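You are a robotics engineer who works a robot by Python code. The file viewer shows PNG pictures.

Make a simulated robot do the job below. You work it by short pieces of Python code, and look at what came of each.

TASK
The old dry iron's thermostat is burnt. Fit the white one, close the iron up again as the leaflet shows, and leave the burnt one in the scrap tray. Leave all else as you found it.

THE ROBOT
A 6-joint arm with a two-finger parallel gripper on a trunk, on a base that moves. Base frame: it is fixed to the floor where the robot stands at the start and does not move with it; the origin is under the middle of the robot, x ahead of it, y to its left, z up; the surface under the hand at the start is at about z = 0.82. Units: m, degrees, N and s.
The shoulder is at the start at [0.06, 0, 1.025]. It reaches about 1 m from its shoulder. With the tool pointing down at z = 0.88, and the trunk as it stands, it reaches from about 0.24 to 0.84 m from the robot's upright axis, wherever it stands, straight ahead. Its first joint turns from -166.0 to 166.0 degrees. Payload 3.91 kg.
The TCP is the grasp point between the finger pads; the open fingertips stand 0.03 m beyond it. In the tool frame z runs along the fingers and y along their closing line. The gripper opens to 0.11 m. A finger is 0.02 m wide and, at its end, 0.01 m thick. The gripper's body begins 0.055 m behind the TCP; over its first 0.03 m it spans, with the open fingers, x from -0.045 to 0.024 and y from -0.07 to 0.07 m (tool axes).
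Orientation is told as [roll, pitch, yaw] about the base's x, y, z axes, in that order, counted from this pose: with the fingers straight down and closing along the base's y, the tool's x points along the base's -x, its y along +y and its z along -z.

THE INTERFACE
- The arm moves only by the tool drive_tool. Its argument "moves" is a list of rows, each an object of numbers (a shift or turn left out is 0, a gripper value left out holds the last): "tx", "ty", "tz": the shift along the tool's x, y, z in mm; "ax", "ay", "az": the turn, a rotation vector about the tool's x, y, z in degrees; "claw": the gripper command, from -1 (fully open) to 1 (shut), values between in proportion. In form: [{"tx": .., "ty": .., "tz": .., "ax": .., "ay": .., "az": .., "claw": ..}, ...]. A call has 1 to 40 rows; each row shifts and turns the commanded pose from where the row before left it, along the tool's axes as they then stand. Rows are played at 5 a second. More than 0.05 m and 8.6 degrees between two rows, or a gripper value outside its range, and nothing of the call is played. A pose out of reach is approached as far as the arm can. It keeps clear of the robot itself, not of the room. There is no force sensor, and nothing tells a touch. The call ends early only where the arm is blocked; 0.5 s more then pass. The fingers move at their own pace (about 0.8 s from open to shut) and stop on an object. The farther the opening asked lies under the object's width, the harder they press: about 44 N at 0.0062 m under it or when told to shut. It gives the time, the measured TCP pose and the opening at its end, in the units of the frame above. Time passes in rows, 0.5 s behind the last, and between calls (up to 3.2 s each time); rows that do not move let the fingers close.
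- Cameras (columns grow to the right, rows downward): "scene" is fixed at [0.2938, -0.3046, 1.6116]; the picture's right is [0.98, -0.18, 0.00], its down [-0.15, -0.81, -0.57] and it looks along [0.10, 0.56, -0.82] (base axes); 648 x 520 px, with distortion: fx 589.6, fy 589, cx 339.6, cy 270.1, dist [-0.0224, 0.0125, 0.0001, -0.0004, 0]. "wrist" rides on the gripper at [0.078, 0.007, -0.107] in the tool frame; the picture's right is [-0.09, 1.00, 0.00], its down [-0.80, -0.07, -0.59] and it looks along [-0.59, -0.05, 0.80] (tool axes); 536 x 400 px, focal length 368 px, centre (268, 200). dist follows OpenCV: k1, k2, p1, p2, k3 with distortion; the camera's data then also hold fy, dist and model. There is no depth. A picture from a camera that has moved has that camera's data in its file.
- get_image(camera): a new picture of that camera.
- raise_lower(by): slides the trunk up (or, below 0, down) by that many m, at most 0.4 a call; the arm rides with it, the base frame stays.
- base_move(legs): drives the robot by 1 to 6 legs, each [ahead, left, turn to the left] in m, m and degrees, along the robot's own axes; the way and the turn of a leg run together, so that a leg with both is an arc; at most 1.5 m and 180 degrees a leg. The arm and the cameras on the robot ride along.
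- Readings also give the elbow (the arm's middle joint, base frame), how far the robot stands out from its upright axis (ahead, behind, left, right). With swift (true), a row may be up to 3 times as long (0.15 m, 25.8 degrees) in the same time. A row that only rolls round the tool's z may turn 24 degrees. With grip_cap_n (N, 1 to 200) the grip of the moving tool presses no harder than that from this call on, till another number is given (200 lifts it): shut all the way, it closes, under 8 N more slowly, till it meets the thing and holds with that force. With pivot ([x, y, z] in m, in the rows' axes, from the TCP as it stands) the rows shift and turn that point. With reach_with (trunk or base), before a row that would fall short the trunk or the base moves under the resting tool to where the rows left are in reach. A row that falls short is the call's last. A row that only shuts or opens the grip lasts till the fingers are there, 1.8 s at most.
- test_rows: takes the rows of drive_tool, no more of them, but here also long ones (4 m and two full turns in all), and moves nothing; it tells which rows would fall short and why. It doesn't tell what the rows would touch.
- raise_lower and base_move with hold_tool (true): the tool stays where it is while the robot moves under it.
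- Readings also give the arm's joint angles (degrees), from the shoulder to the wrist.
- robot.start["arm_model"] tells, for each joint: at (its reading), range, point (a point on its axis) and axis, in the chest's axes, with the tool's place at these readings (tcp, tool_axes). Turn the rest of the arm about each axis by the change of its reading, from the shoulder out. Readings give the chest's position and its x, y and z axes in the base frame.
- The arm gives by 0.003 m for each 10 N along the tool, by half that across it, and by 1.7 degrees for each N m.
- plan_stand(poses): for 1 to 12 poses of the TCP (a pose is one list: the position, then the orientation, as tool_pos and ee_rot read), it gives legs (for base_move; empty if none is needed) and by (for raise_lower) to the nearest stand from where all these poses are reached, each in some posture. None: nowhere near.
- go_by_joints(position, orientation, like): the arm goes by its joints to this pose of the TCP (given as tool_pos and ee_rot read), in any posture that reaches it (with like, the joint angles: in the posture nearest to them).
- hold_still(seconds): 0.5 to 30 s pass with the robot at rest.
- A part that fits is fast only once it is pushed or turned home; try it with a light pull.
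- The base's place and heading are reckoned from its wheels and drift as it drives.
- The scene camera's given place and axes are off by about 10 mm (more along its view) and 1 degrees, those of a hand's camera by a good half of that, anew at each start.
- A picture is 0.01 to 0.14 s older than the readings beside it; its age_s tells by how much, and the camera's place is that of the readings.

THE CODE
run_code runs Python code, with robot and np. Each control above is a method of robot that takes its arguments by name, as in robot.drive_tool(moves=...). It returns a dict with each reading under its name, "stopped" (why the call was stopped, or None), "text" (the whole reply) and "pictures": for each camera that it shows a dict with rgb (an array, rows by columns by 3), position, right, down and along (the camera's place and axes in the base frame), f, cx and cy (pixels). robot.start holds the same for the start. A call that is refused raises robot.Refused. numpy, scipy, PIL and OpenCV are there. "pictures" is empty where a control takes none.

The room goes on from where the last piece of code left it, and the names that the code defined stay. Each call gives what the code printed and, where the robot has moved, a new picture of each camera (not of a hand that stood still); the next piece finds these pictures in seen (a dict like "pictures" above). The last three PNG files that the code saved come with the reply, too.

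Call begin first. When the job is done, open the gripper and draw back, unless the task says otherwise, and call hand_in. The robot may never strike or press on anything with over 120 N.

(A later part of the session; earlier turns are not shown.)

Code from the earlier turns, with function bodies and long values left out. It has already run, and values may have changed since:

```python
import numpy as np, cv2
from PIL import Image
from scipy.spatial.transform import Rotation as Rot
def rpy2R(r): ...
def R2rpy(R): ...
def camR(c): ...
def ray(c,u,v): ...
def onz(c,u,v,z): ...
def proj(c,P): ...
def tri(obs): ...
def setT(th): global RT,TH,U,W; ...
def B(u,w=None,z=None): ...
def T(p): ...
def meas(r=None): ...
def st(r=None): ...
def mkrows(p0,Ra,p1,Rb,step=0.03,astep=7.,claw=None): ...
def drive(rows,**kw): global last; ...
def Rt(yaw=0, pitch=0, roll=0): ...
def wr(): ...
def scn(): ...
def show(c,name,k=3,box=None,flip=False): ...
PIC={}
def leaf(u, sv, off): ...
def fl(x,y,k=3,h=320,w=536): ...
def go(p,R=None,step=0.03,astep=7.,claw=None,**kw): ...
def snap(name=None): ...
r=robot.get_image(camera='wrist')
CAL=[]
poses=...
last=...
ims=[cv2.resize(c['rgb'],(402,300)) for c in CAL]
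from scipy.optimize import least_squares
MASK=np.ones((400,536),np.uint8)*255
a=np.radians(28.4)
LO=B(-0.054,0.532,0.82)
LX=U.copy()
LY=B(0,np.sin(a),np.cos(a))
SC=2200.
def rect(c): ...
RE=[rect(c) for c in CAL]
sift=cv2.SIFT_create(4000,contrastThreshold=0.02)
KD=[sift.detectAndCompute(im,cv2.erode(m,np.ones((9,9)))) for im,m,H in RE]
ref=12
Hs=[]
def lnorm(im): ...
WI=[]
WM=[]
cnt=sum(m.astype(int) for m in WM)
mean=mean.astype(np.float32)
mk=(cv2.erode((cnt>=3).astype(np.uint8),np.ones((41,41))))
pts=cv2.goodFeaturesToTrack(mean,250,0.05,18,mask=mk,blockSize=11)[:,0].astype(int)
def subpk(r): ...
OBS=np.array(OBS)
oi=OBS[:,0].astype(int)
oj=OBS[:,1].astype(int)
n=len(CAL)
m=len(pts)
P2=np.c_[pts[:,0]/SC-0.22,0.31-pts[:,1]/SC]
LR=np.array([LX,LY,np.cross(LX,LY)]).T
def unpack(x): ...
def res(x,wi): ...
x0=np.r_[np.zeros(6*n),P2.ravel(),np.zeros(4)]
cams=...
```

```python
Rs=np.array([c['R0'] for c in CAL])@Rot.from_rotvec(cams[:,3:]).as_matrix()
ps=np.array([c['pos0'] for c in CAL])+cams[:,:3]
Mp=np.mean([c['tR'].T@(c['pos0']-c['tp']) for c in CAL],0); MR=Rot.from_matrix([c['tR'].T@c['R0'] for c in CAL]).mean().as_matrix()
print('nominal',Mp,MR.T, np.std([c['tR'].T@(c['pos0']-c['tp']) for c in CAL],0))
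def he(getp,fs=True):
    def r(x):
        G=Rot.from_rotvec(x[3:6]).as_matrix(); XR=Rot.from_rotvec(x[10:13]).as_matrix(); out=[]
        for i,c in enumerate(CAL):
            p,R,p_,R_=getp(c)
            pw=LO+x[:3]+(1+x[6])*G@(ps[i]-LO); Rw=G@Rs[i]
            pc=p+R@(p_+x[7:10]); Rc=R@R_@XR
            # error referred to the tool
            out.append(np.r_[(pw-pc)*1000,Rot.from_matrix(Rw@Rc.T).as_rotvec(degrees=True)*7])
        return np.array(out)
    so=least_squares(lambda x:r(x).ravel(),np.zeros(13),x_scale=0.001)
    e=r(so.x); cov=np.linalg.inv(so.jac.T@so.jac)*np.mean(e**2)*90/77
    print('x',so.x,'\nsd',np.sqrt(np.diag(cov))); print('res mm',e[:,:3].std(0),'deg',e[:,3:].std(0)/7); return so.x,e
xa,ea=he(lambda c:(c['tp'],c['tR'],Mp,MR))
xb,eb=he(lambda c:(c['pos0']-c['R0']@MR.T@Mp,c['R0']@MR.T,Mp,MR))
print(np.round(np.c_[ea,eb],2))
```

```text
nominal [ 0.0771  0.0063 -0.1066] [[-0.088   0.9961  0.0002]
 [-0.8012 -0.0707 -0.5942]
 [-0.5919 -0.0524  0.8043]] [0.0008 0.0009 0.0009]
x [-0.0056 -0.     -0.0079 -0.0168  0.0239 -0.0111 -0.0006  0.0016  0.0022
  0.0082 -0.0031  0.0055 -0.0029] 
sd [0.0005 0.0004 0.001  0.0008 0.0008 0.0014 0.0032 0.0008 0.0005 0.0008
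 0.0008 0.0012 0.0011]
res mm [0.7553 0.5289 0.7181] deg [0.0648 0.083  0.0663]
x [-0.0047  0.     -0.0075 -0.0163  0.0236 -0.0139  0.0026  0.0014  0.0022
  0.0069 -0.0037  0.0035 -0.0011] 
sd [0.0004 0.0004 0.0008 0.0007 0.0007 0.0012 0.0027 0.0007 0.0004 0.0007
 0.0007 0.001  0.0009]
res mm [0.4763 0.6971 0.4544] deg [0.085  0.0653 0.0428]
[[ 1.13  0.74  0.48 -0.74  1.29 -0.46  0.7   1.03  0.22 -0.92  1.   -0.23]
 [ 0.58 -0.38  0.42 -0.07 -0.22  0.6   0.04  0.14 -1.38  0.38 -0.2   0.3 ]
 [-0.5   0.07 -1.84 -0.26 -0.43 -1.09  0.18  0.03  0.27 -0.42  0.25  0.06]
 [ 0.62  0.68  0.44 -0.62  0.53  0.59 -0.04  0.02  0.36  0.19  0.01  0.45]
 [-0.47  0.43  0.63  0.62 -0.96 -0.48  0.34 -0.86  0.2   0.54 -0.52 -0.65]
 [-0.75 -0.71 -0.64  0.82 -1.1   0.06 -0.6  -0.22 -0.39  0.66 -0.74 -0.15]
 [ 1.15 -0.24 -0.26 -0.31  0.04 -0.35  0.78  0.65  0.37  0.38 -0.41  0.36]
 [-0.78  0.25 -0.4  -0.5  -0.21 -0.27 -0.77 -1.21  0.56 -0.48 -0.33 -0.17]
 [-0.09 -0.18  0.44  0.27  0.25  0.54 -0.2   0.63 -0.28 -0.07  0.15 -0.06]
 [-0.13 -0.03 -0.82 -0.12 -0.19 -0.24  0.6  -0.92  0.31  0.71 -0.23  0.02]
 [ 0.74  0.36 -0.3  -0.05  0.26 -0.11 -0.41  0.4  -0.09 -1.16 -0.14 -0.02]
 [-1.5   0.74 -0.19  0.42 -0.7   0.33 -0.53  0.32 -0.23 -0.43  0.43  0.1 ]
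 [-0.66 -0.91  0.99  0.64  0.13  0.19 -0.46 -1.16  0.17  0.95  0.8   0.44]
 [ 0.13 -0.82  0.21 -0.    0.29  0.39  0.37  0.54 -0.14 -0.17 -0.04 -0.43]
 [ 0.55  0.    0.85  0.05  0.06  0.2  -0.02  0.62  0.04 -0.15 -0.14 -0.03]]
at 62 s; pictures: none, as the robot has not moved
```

```python
def avgpose(c):
    R2=c['R0']@MR.T; p2=c['pos0']-R2@Mp
    return (c['tp']+p2)/2, Rot.from_matrix([c['tR'],R2]).mean().as_matrix()
xc,ec=he(lambda c:(*avgpose(c),Mp,MR))
Xp=Mp+xc[7:10]; XR=MR@Rot.from_rotvec(xc[10:13]).as_matrix(); print(Xp,XR.T)
def fixcam(c,pose=None):
    p,R=pose if pose is not None else avgpose(c)
    c['p'],c['R']=p,R
    Rc=R@XR; c['position']=p+R@Xp; c['right'],c['down'],c['along']=Rc.T
    return c
def snap(name=None):
    c=robot.get_image(camera='wrist')['pictures']['wrist']
    c['tp'],c['tR']=meas(last); c['open']=last['opening']; c['J']=last['joint angles']
    c['pos0']=np.array(c['position']); c['R0']=camR(c); fixcam(c)
    if name: PIC[name]=c
    return c
def rest(t=0.5):
    global last
    last=robot.hold_still(seconds=t); return last
def reach(p,R):
    p0,Ra=meas(); t=robot.test_rows(moves=mkrows(p0,Ra,np.array(p),R))['text']
    if 'every row' not in t: print('UNREACH',t); return False
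    return True
def gos(p,R=None,**kw):
    R=meas()[1] if R is None else R
    assert reach(p,R); return go(p,R,**kw)
gos(B(0.05,0.40,1.08),Rt(0,0))
gos(B(0.20,0.365,1.01),Rt(0,0)); rest(); st(); c=snap('i0'); show(c,'l0.png',3,(0,0,536,320),True)
gos(B(0.33,0.365,1.01),Rt(0,0)); rest(); st(); c=snap('i1'); show(c,'l1.png',3,(0,0,536,320),True)
gos(B(0.33,0.30,0.99),Rt(0,-20)); rest(); st(); c=snap('i2'); show(c,'l2.png',3,(0,0,536,320),True)
```

```text
x [-0.0052 -0.     -0.0077 -0.0165  0.0237 -0.0125  0.001   0.0015  0.0022
  0.0076 -0.0034  0.0045 -0.002 ] 
sd [0.0004 0.0003 0.0007 0.0006 0.0006 0.0011 0.0024 0.0006 0.0004 0.0006
 0.0006 0.0009 0.0008]
res mm [0.5563 0.4735 0.3884] deg [0.065  0.0667 0.0444]
[ 0.0786  0.0085 -0.0991] [[-0.0838  0.9965 -0.0022]
 [-0.7994 -0.0686 -0.5969]
 [-0.595  -0.0482  0.8023]]
t 66.5 T [0.1988 0.3662 1.0106] rpy [-0.1 -0.2 37.4] yawT -0.1 open 0.1101 J [-21.1, 16.5, 0.0, 106.1, 0.1, 57.1, -16.4] stop None
t 69.2 T [0.3285 0.3657 1.0078] rpy [-0.1  0.2 37.4] yawT -0.1 open 0.1101 J [-3.7, 25.1, 0.0, 94.5, -0.2, 60.4, -33.7] stop None
t 70.9 T [0.3311 0.2959 0.9906] rpy [ -0.1 -20.1  37.5] yawT 0.0 open 0.1101 J [11.0, 17.9, 0.0, 106.8, 21.7, 43.9, -62.8] stop None
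at 71 s; pictures: scene, wrist, l0.png, l1.png, l2.png
```

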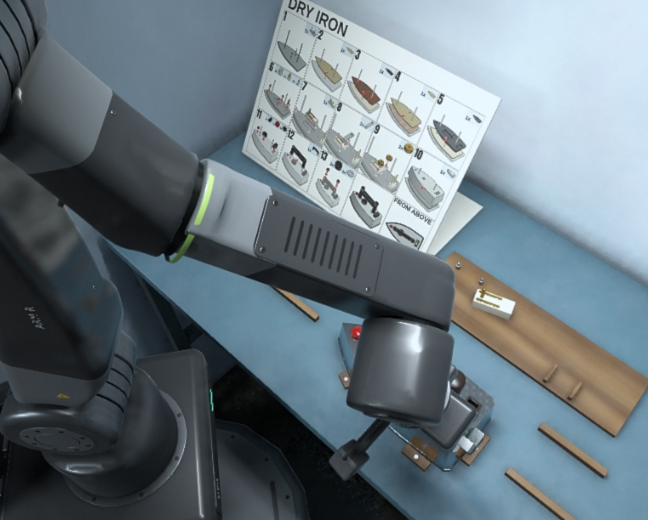

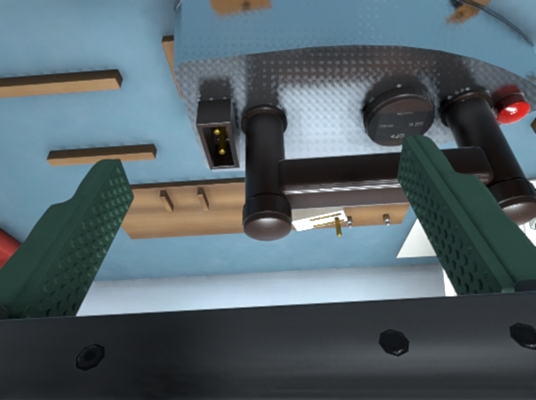

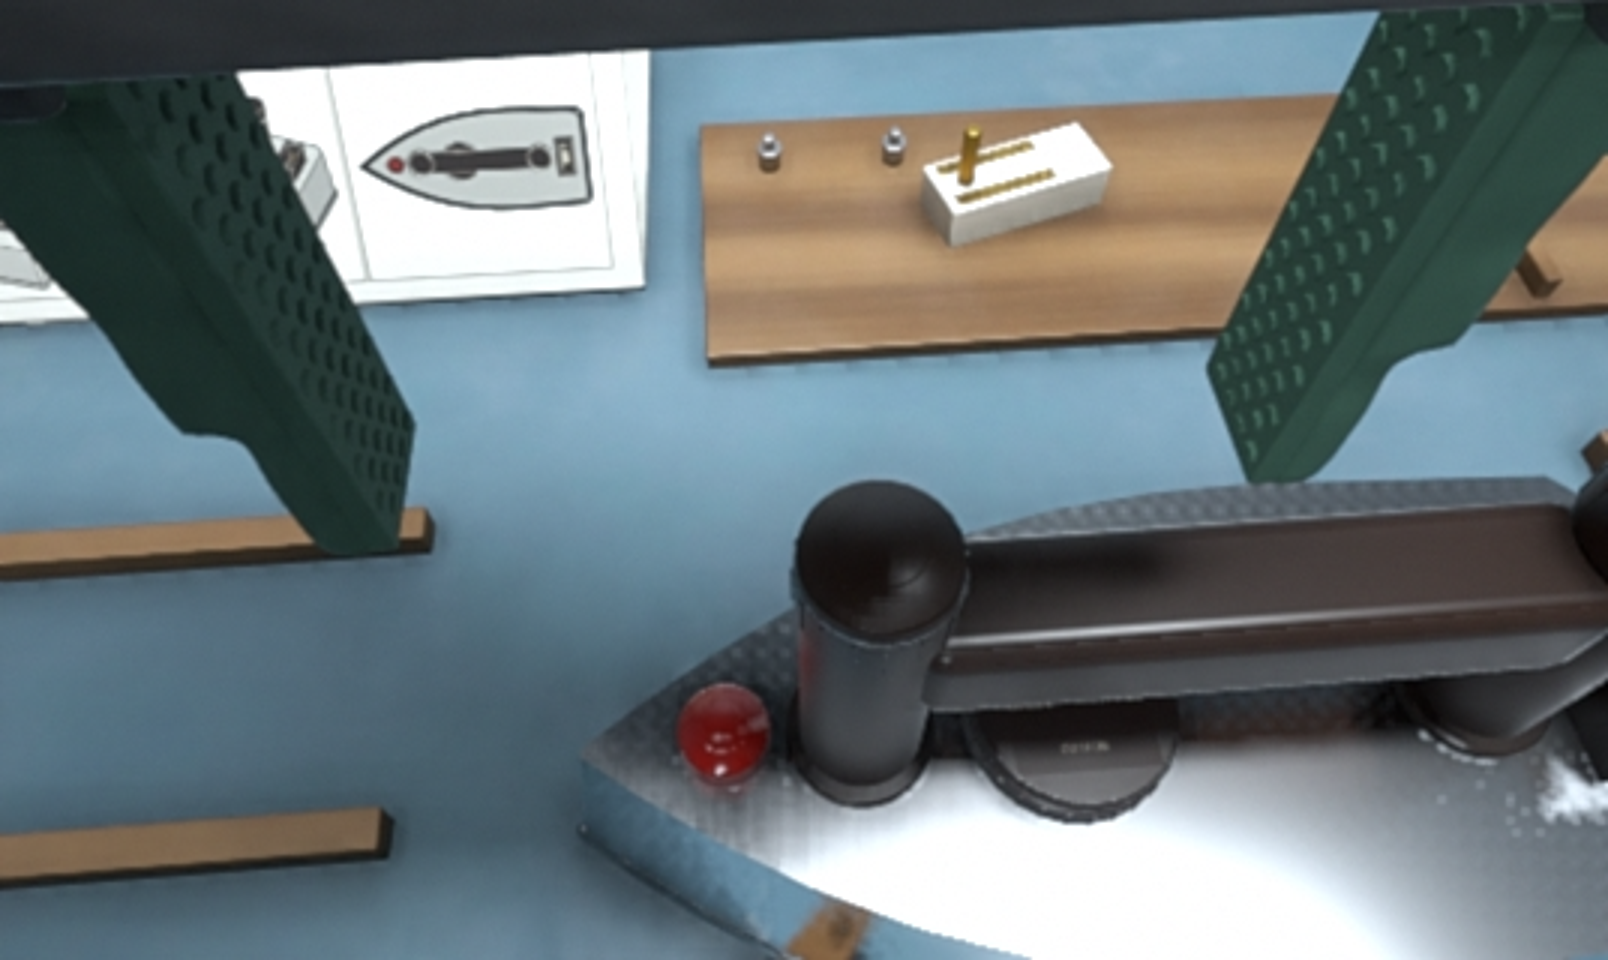

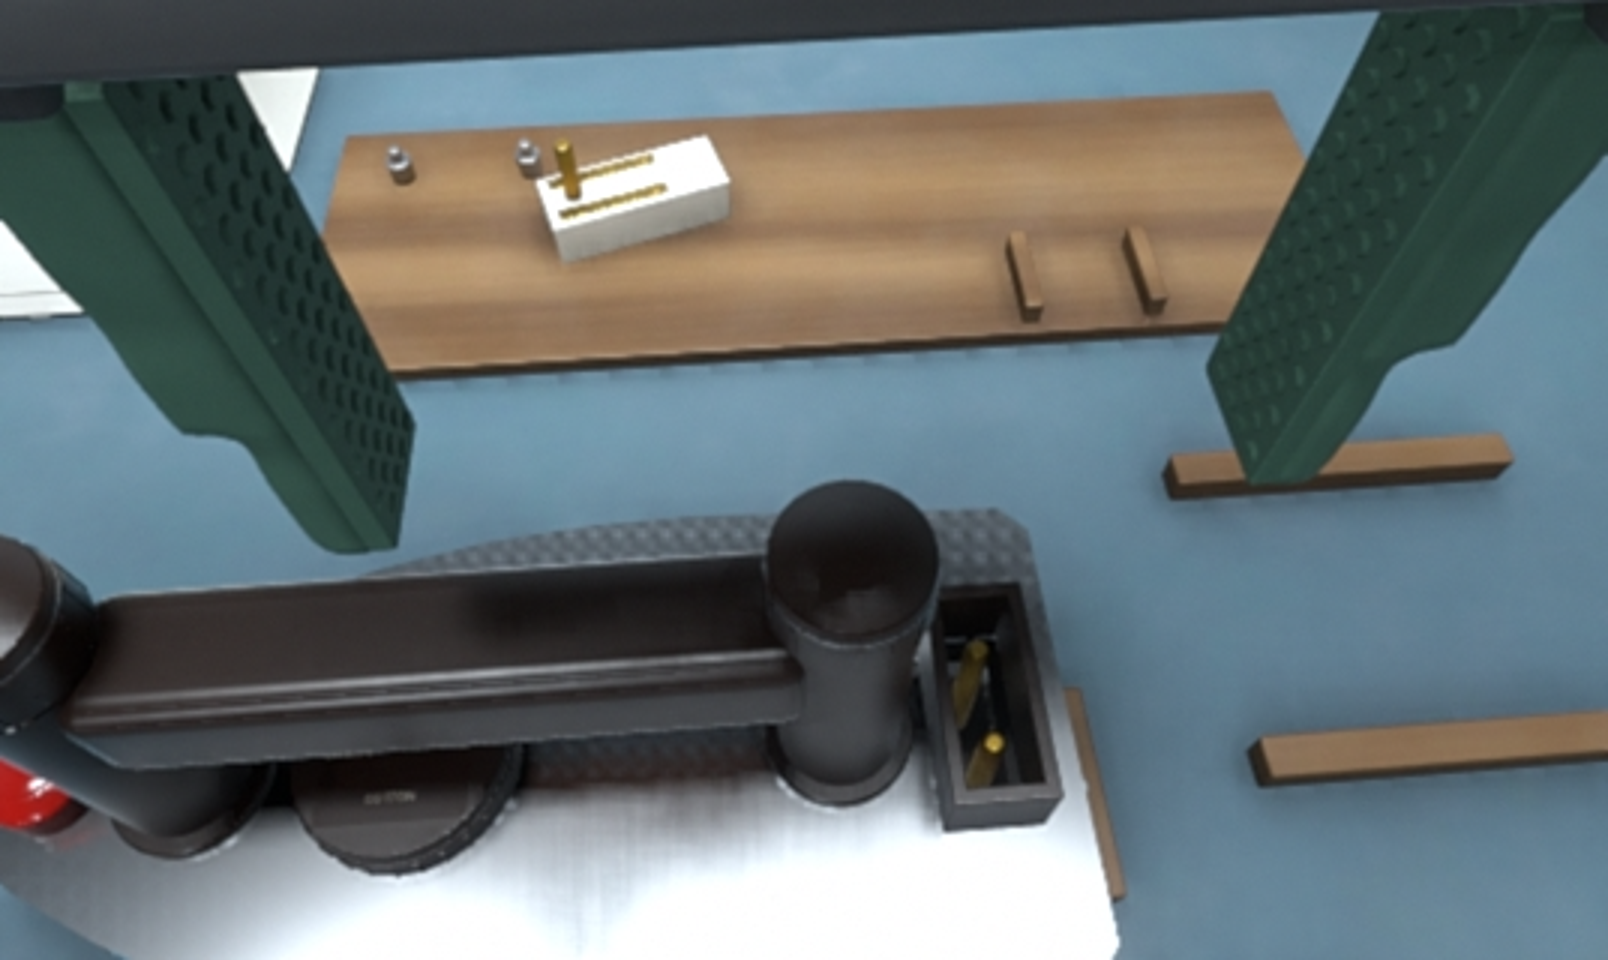

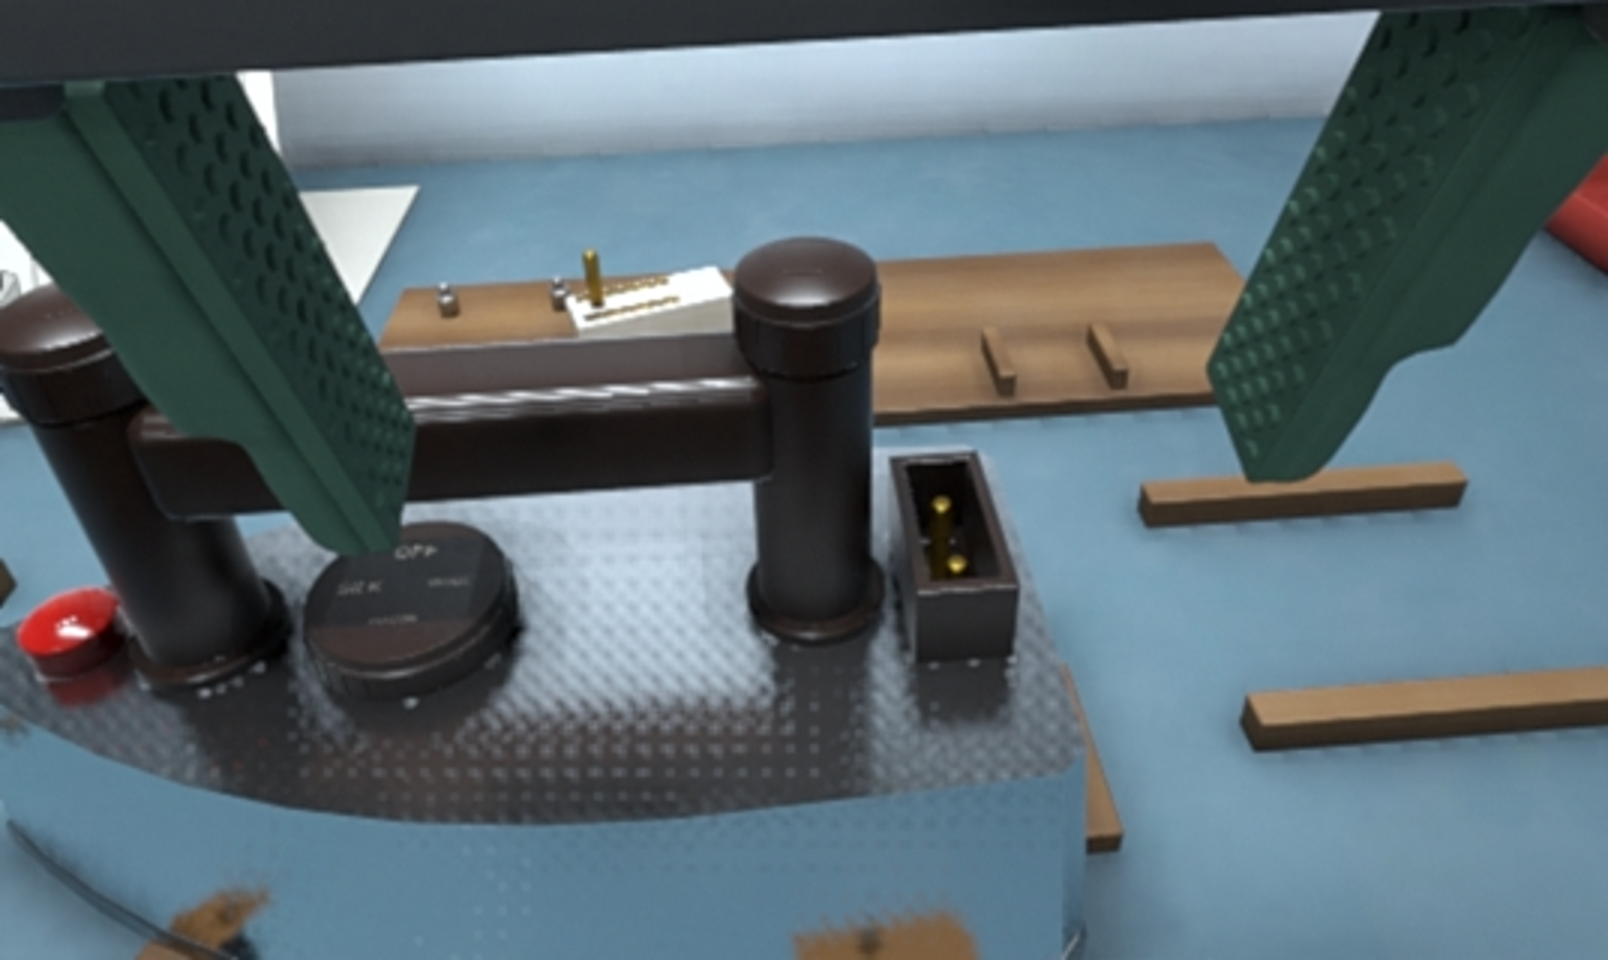

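```python
def fl(x,y,k=3,h=320,w=536): return (w-(x+.5)/k-0.5,h-(y+.5)/k-0.5)
for k in ['sv0','sv1','sv2']:
    c=PIC[k]; c['pos0']=np.array(c['position']); c['R0']=camR(c); c['tR']=c['R0']@MR.T; c['tp']=c['pos0']-c['tR']@Mp; fixcam(c)
def tf(name,**obs):
    P,e=tri([(PIC[k],*fl(*v)) for k,v in obs.items()]); print(name,T(P),e); return P
tf('board BL',i0=(701,127),i1=(347,137),i2=(403,290),sv0=(531,133))
tf('board BR',i1=(1270,92),i2=(1214,243),sv1=(823,157),sv2=(458,182))
tf('board FL',i0=(708,358),sv0=(527,381))
tf('pin1',i0=(768,138),i1=(395,150),i2=(444,286))
tf('pin2',i0=(895,130),i1=(524,143))
tf('spindle',i0=(972,133),i1=(563,145),i2=(590,254))
tf('plug far',i1=(978,650),i2=(941,503),sv1=(267,846))
tf('plug near',i1=(993,742),i2=(957,564),sv1=(260,925))
tf('cover tip',i0=(581,752),sv0=(381,790))
tf('shroud NR',i1=(1061,794),i2=(1019,587))
tf('shroud FR',i1=(1019,584),i2=(976,452))
tf('rail3 top NL',i1=(1173,482),i2=(1147,503),sv1=(617,591))
gos(B(0.30,0.30,0.975),Rt(0,-38)); rest(); st(); c=snap('i3'); show(c,'l0.png',3,(0,0,536,320),True)
gos(B(0.30,0.34,1.03),Rt(0,0)); 
gos(B(0.37,0.365,1.01),Rt(90,0)); rest(); st(); c=snap('i4'); show(c,'l1.png',3,(0,0,536,320),True)
gos(B(0.25,0.365,1.01),Rt(90,0)); rest(); st(); c=snap('i5'); show(c,'l2.png',3,(0,0,536,320),True)
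```

```text
board BL [0.1785 0.6089 0.8285] [[-0.0, -0.3], [0.0, -0.1], [-0.2, 0.3], [0.2, 0.1]]
board BR [0.5274 0.6054 0.828 ] [[-0.3, 0.3], [0.9, 0.5], [0.0, -0.2], [-0.8, -0.7]]
board FL [0.1776 0.5007 0.8275] [[-0.2, -0.1], [0.2, 0.1]]
pin1 [0.2026 0.5865 0.8411] [[0.1, -0.3], [0.1, 0.2], [-0.2, 0.2]]
pin2 [0.2479 0.5841 0.8434] [[-0.0, -0.4], [0.0, 0.4]]
spindle [0.2671 0.5536 0.8681] [[0.0, 0.1], [-0.1, -0.1], [0.0, 0.0]]
plug far [0.3612 0.3672 0.8996] [[0.2, 0.3], [0.6, 0.3], [-0.6, -0.4]]
plug near [0.361  0.3491 0.8992] [[-0.1, -0.2], [0.9, 0.5], [-0.7, -0.2]]
cover tip [0.1518 0.3598 0.8874] [[-0.3, -0.2], [0.3, 0.1]]
shroud NR [0.371  0.3382 0.902 ] [[-0.4, 0.0], [0.4, -0.1]]
shroud FR [0.3712 0.3784 0.9035] [[-0.2, 0.0], [0.2, -0.0]]
rail3 top NL [0.4411 0.4388 0.8295] [[-0.8, -0.1], [0.2, -0.3], [0.4, 0.4]]
t 72.5 T [0.2998 0.3011 0.977 ] rpy [ -0.1 -38.   37.6] yawT 0.1 open 0.1101 J [19.1, 17.6, 0.0, 113.0, 53.6, 39.6, -96.4] stop None
t 77.8 T [0.3716 0.3652 1.0094] rpy [  0.3  -0.6 127.5] yawT 90.0 open 0.1101 J [1.1, 28.7, 0.0, 89.0, 0.3, 62.7, -128.8] stop None
t 79.9 T [0.2503 0.3642 1.0086] rpy [ -0.4   0.5 127.6] yawT 90.1 open 0.1101 J [-13.2, 19.4, 0.0, 102.7, -0.2, 57.3, -114.1] stop None
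at 80 s; pictures: scene, wrist, l0.png, l1.png, l2.png
```

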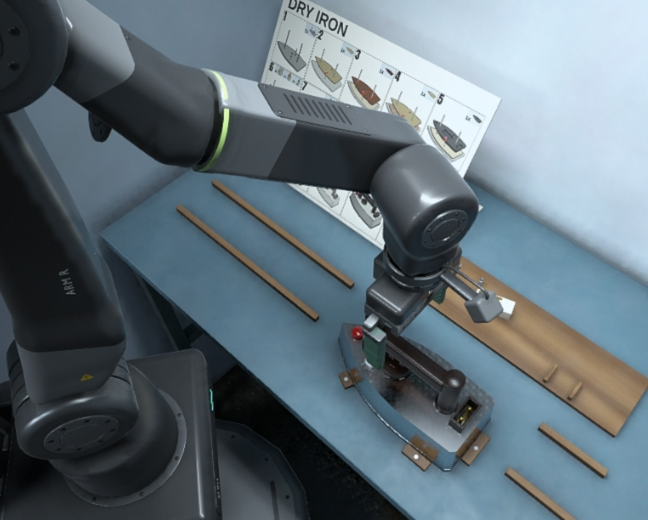

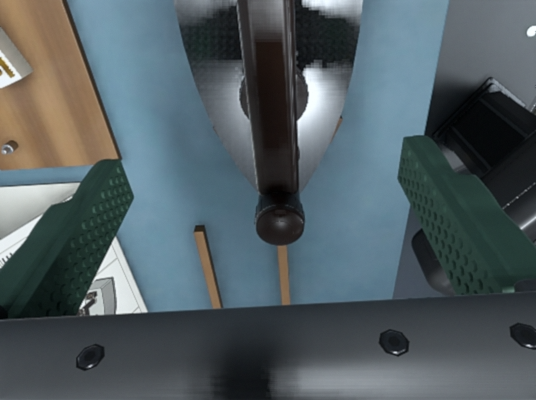

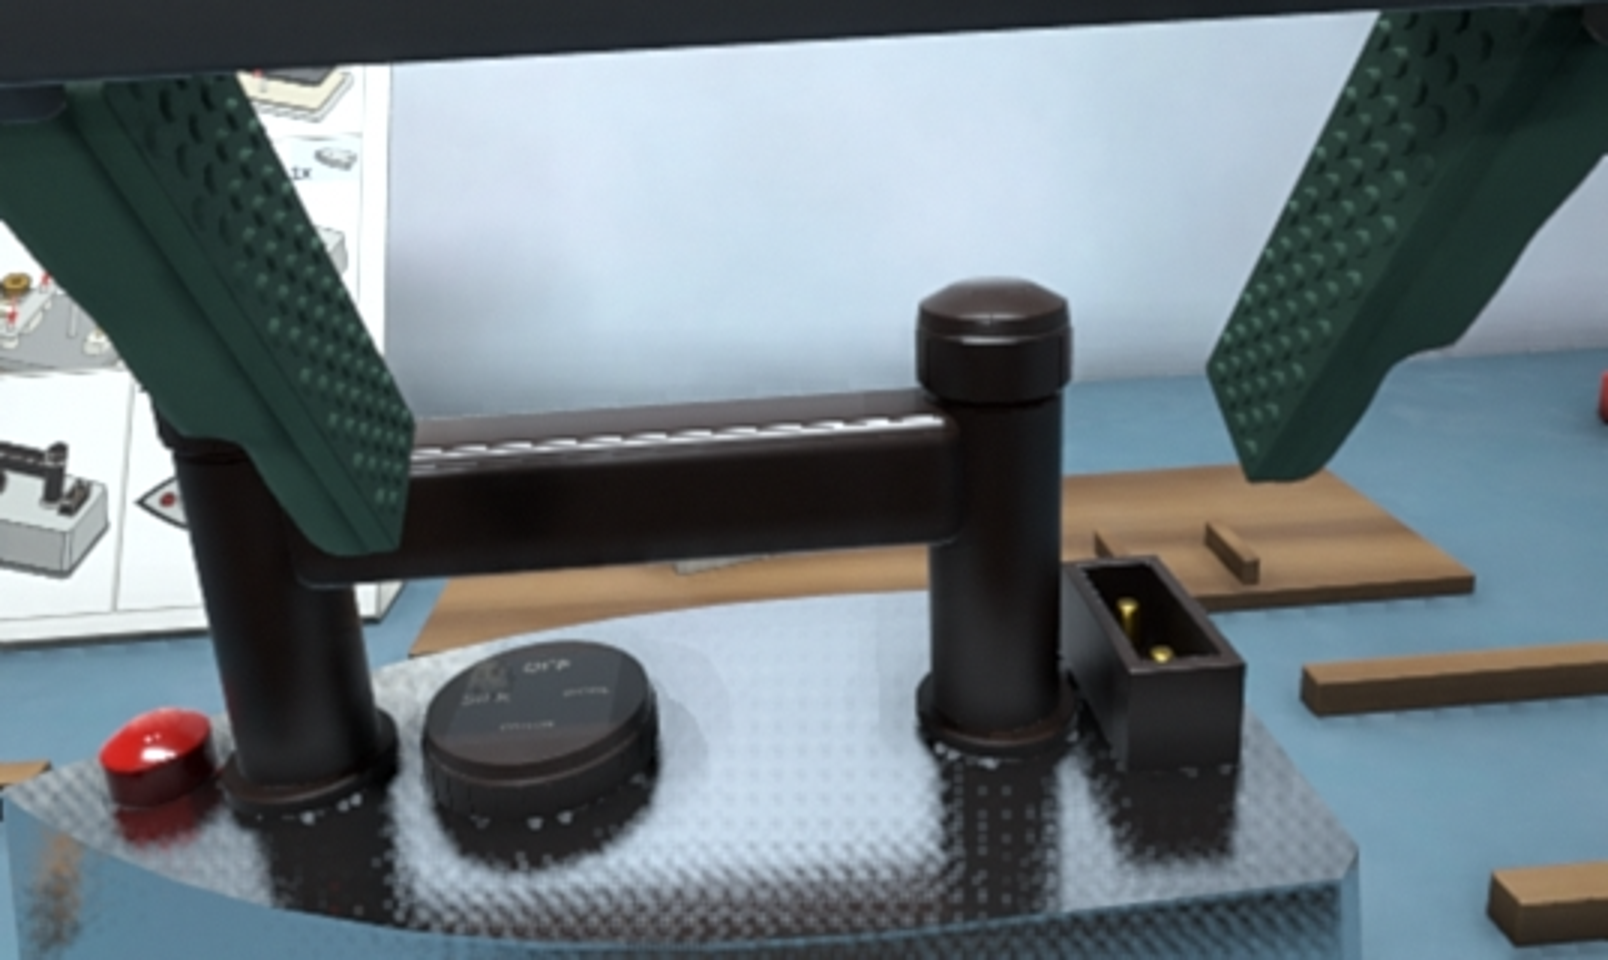

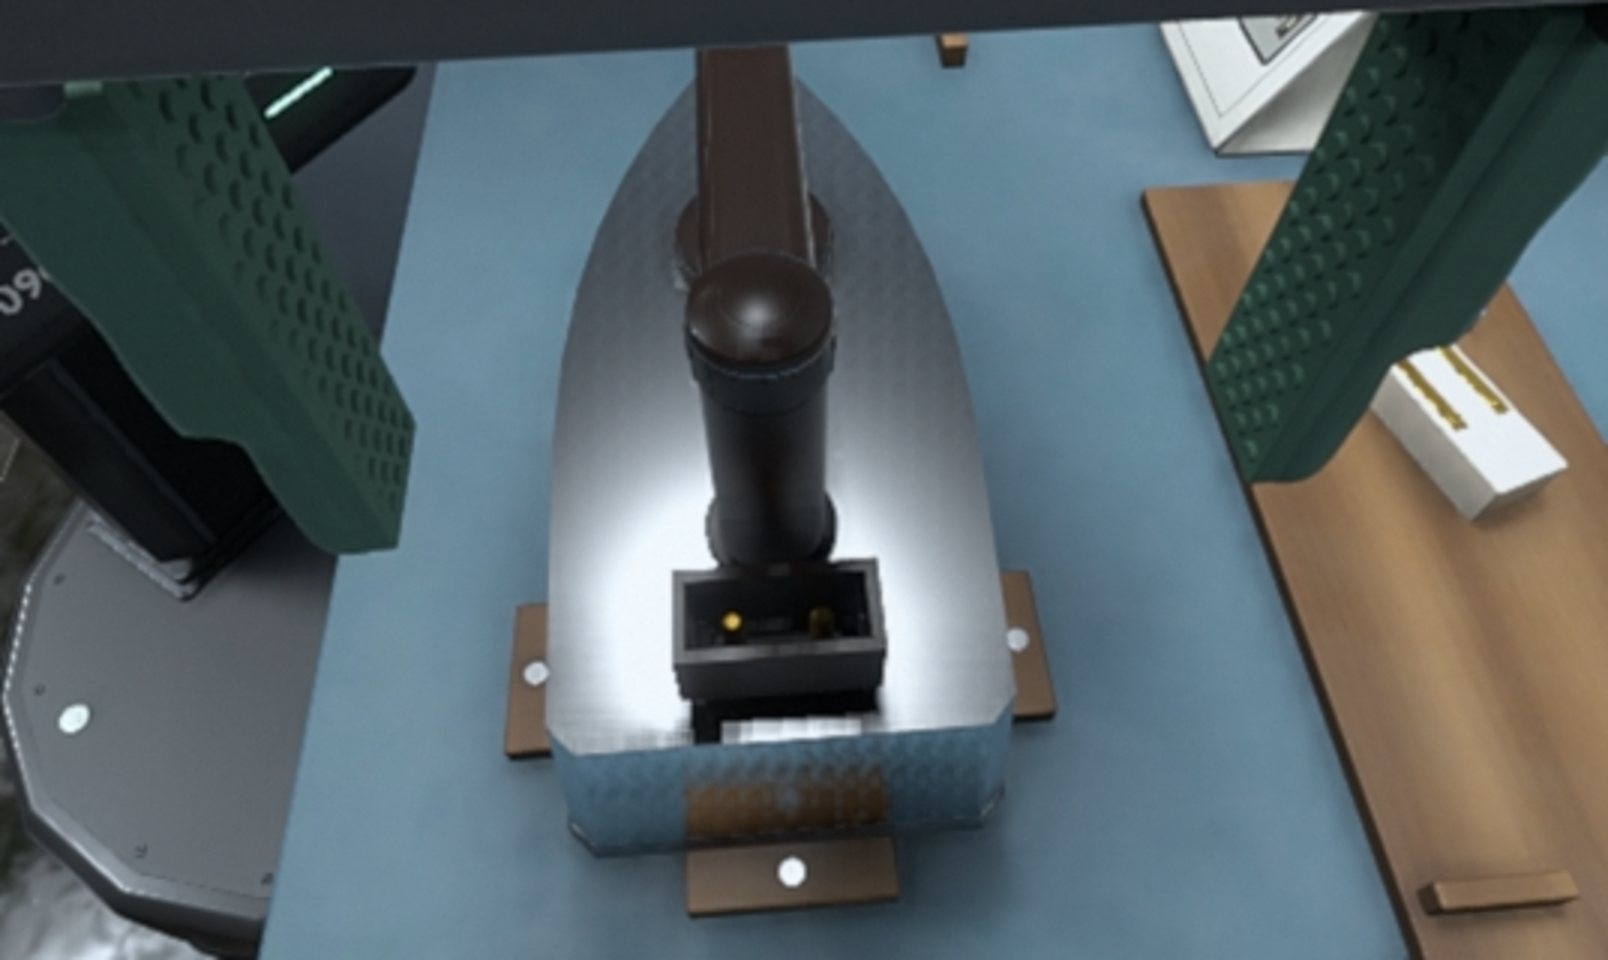

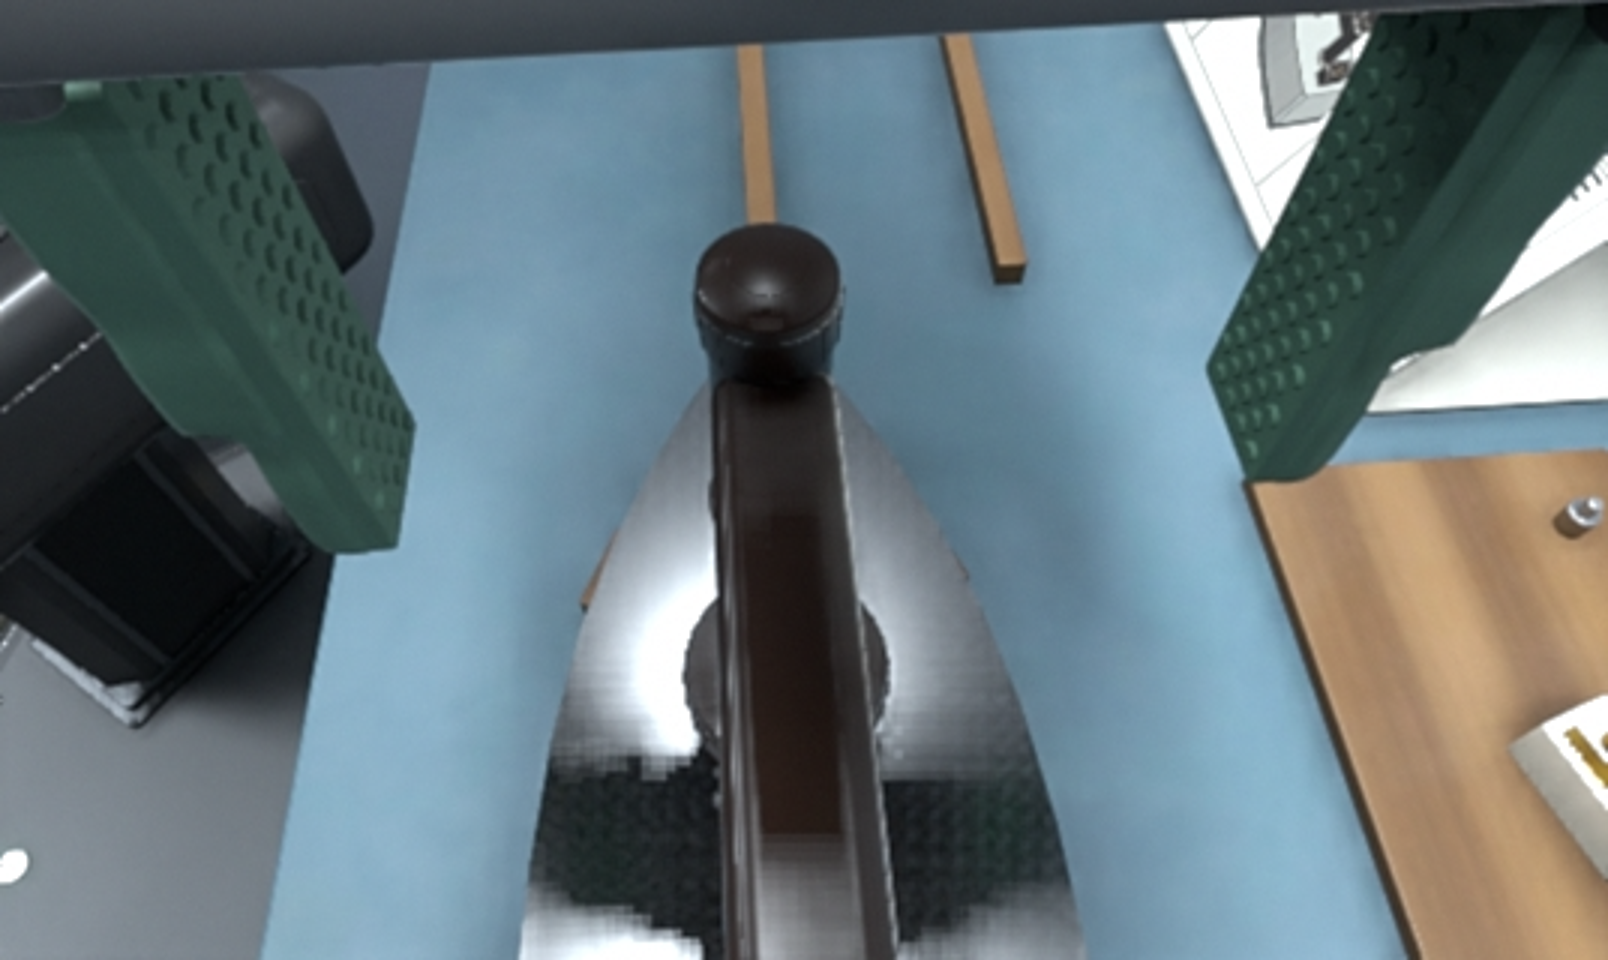

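```python
setT(36.95)
def toolray(u,v):
    d=XR@np.array([(u-268)/368.3,(v-200)/368.3,1]); return Xp.copy(),d/np.linalg.norm(d)
def toolplane(u,v,ax,val):
    o,d=toolray(u,v); return o+d*(val-o[ax])/d[ax]
for xy,y in [((415,425),.055),((398,548),.055),((1207,370),-.055),((1251,480),-.055)]:
    print(toolplane(*fl(*xy),1,y),toolplane(*fl(*xy),2,0.03))
def cylfit(obs,x0,r0=0.012):
    def f(x):
        out=[]
        for k,u,v in obs:
            o,d=ray(PIC[k] if isinstance(k,str) else k,u,v); o=T(o);d=T(d); n=np.array([-d[1],d[0]])/np.hypot(d[0],d[1])
            out.append((abs((x[:2]-o[:2])@n)-x[2])*1000)
        return out
    so=least_squares(f,np.r_[x0,r0],x_scale=.001); return so.x,np.round(so.fun,2)
o=[('i1',766,570),('i1',939,570),('i2',735,315),('i2',880,310),('i3',917,350),('i3',1072,350),('i4',686,325),('i4',835,325)]
print(cylfit([(k,*fl(x,y)) for k,x,y in o],[.33,.36]))
o=[('i0',793,575),('i0',969,570),('i5',695,305),('i5',845,300),('sv0',466,770),('sv0',591,765)]
print(cylfit([(k,*fl(x,y)) for k,x,y in o],[.19,.36]))
o=[('i2',755,500),('i2',872,500),('i3',931,600),('i3',1060,600),('i4',708,450),('i4',826,450)]
print('post',cylfit([(k,*fl(x,y)) for k,x,y in o],[.33,.36]))
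from PIL import ImageDraw
def circ(u,w,z,r,n=48):
    a=np.linspace(0,2*np.pi,n+1); return B(np.c_[u+r*np.cos(a),w+r*np.sin(a),np.full(n+1,z)])
def ov(c,curves,ctr,half=45,k=6,gam=0.6,flip=True):
    u,v=proj(c,ctr)[0] if len(ctr)==3 else ctr
    hx,hy=(half,half) if np.isscalar(half) else half
    x0,y0=int(round(u))-hx,int(round(v))-hy
    im=Image.fromarray((255*(c['rgb']/255.)**gam).astype(np.uint8)).crop((x0,y0,x0+2*hx,y0+2*hy)).resize((2*hx*k,2*hy*k),Image.BICUBIC)
    d=ImageDraw.Draw(im); cols=['#00ff00','#ff00ff','#00ffff','#ffff00','#ff8000']
    for i,cv in enumerate(curves):
        q=(proj(c,cv)-[x0,y0]+.5)*k-.5
        if len(q)==1: x,y=q[0]; d.line([(x-5,y),(x+5,y)],fill=cols[i%5]); d.line([(x,y-5),(x,y+5)],fill=cols[i%5])
        else: d.line([tuple(p) for p in q],fill=cols[i%5])
    return im.rotate(180) if flip else im
def tile(ims,name,cols=3):
    w=max(i.width for i in ims);h=max(i.height for i in ims); rows=(len(ims)+cols-1)//cols
    o=Image.new('RGB',(w*min(cols,len(ims)),h*rows))
    for i,m in enumerate(ims): o.paste(m,(i%cols*w,i//cols*h))
    o.save(name)
def axz(k,x,y,u,w,r=0):
    # height where the ray meets the near side of an upright cylinder
    o,d=ray(PIC[k],*fl(x,y)); o=T(o);d=T(d); h=np.hypot(d[0],d[1]); t=((np.array([u,w])-o[:2])@d[:2]/h-r)/h; return o[2]+t*d[2]
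```

```text
[-0.0093  0.055   0.0287] [-0.0102  0.0555  0.03  ]
[0.0093 0.055  0.0292] [0.0089 0.0553 0.03  ]
[-0.0069 -0.055   0.0255] [-0.01   -0.0573  0.03  ]
[ 0.0112 -0.055   0.0248] [ 0.0084 -0.0577  0.03  ]
(array([0.3298, 0.3615, 0.0128]), array([-0.15, -0.4 , -0.18,  0.56,  0.49,  0.  , -0.09, -0.23]))
(array([0.1902, 0.3567, 0.0113]), array([-10.88,  11.98,  -2.58,   9.12,  -6.4 ,  -1.24]))
post (array([0.3299, 0.3612, 0.0116]), array([-0.24,  0.38,  0.23, -0.42,  0.08, -0.03]))
at 80 s; pictures: none, as the robot has not moved
```

```python
o=[('i0',793,575),('i0',969,570),('i5',695,305),('i5',845,300),('sv0',466,770),('sv0',591,765)]
print(cylfit([(k,*fl(x,y)) for k,x,y in o],[.2,.362]))
print('rear cap: bottom',axz('i3',995,403,.3298,.3615,.0128),axz('i2',812,377,.3298,.3615,.0128),'shoulder',axz('i3',995,340,.3298,.3615,.0128),'top',axz('i3',995,283,.3298,.3615,0))
print('foot',axz('i3',997,757,.3298,.3615,.015),'bar top',axz('i3',800,440,.30,.3615,.011),'bar bot',axz('i3',800,552,.30,.3615,.011))
def claw(op): return float(np.clip(1-2*op/0.11,-1,1))
def grip(op,**kw):
    return drive([dict(claw=claw(op))],**kw)
gos(B(0.10,0.43,1.03),Rt(30,0))
ims=[]
for op in (0.05,0.025,0.008,0.0):
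    grip(op,grip_cap_n=20); rest(); c=snap('f%d'%(op*1000)); st()
    cur=[]
    for sg in (1,-1):
        y=sg*c['open']/2
        cur.append(c['p']+np.array([[.0095,y,-.03],[.0095,y,.03],[-.0095,y,.03],[-.0095,y,-.03]])@c['R'].T)
    ims.append(ov(c,cur,(268,195),(85,110),4))
tile(ims,'a.png',2)
```

```text
(array([0.2037, 0.3616, 0.0093]), array([ 3.47,  3.39,  3.3 ,  4.28, -7.26, -7.17]))
rear cap: bottom 0.9505166094692454 0.9491207120962233 shoulder 0.9610253883352012 top 0.9675675373560371
foot 0.8862016911837967 bar top 0.9458466054371175 bar bot 0.9260283155954026
t 86.7 T [0.1002 0.4295 1.0329] rpy [ 0.3  0.1 66.6] yawT 29.6 open 0.0501 J [-37.0, 18.1, 0.0, 99.7, 0.2, 62.4, -29.9] stop None
t 88.8 T [0.1009 0.4303 1.0308] rpy [ 0.5  0.  66.7] yawT 29.8 open 0.0293 J [-36.8, 18.2, 0.0, 99.5, 0.5, 62.4, -30.1] stop None
t 90.7 T [0.1006 0.4287 1.0313] rpy [-0.1  0.  66.8] yawT 29.8 open 0.0083 J [-37.0, 18.0, 0.0, 99.9, 0.0, 62.1, -29.7] stop None
t 92.8 T [0.1002 0.4284 1.0312] rpy [ 0.2 -0.3 66.7] yawT 29.8 open 0.0 J [-36.9, 17.9, 0.0, 99.9, 0.3, 61.9, -29.9] stop None
at 93 s; pictures: scene, wrist, a.png
```

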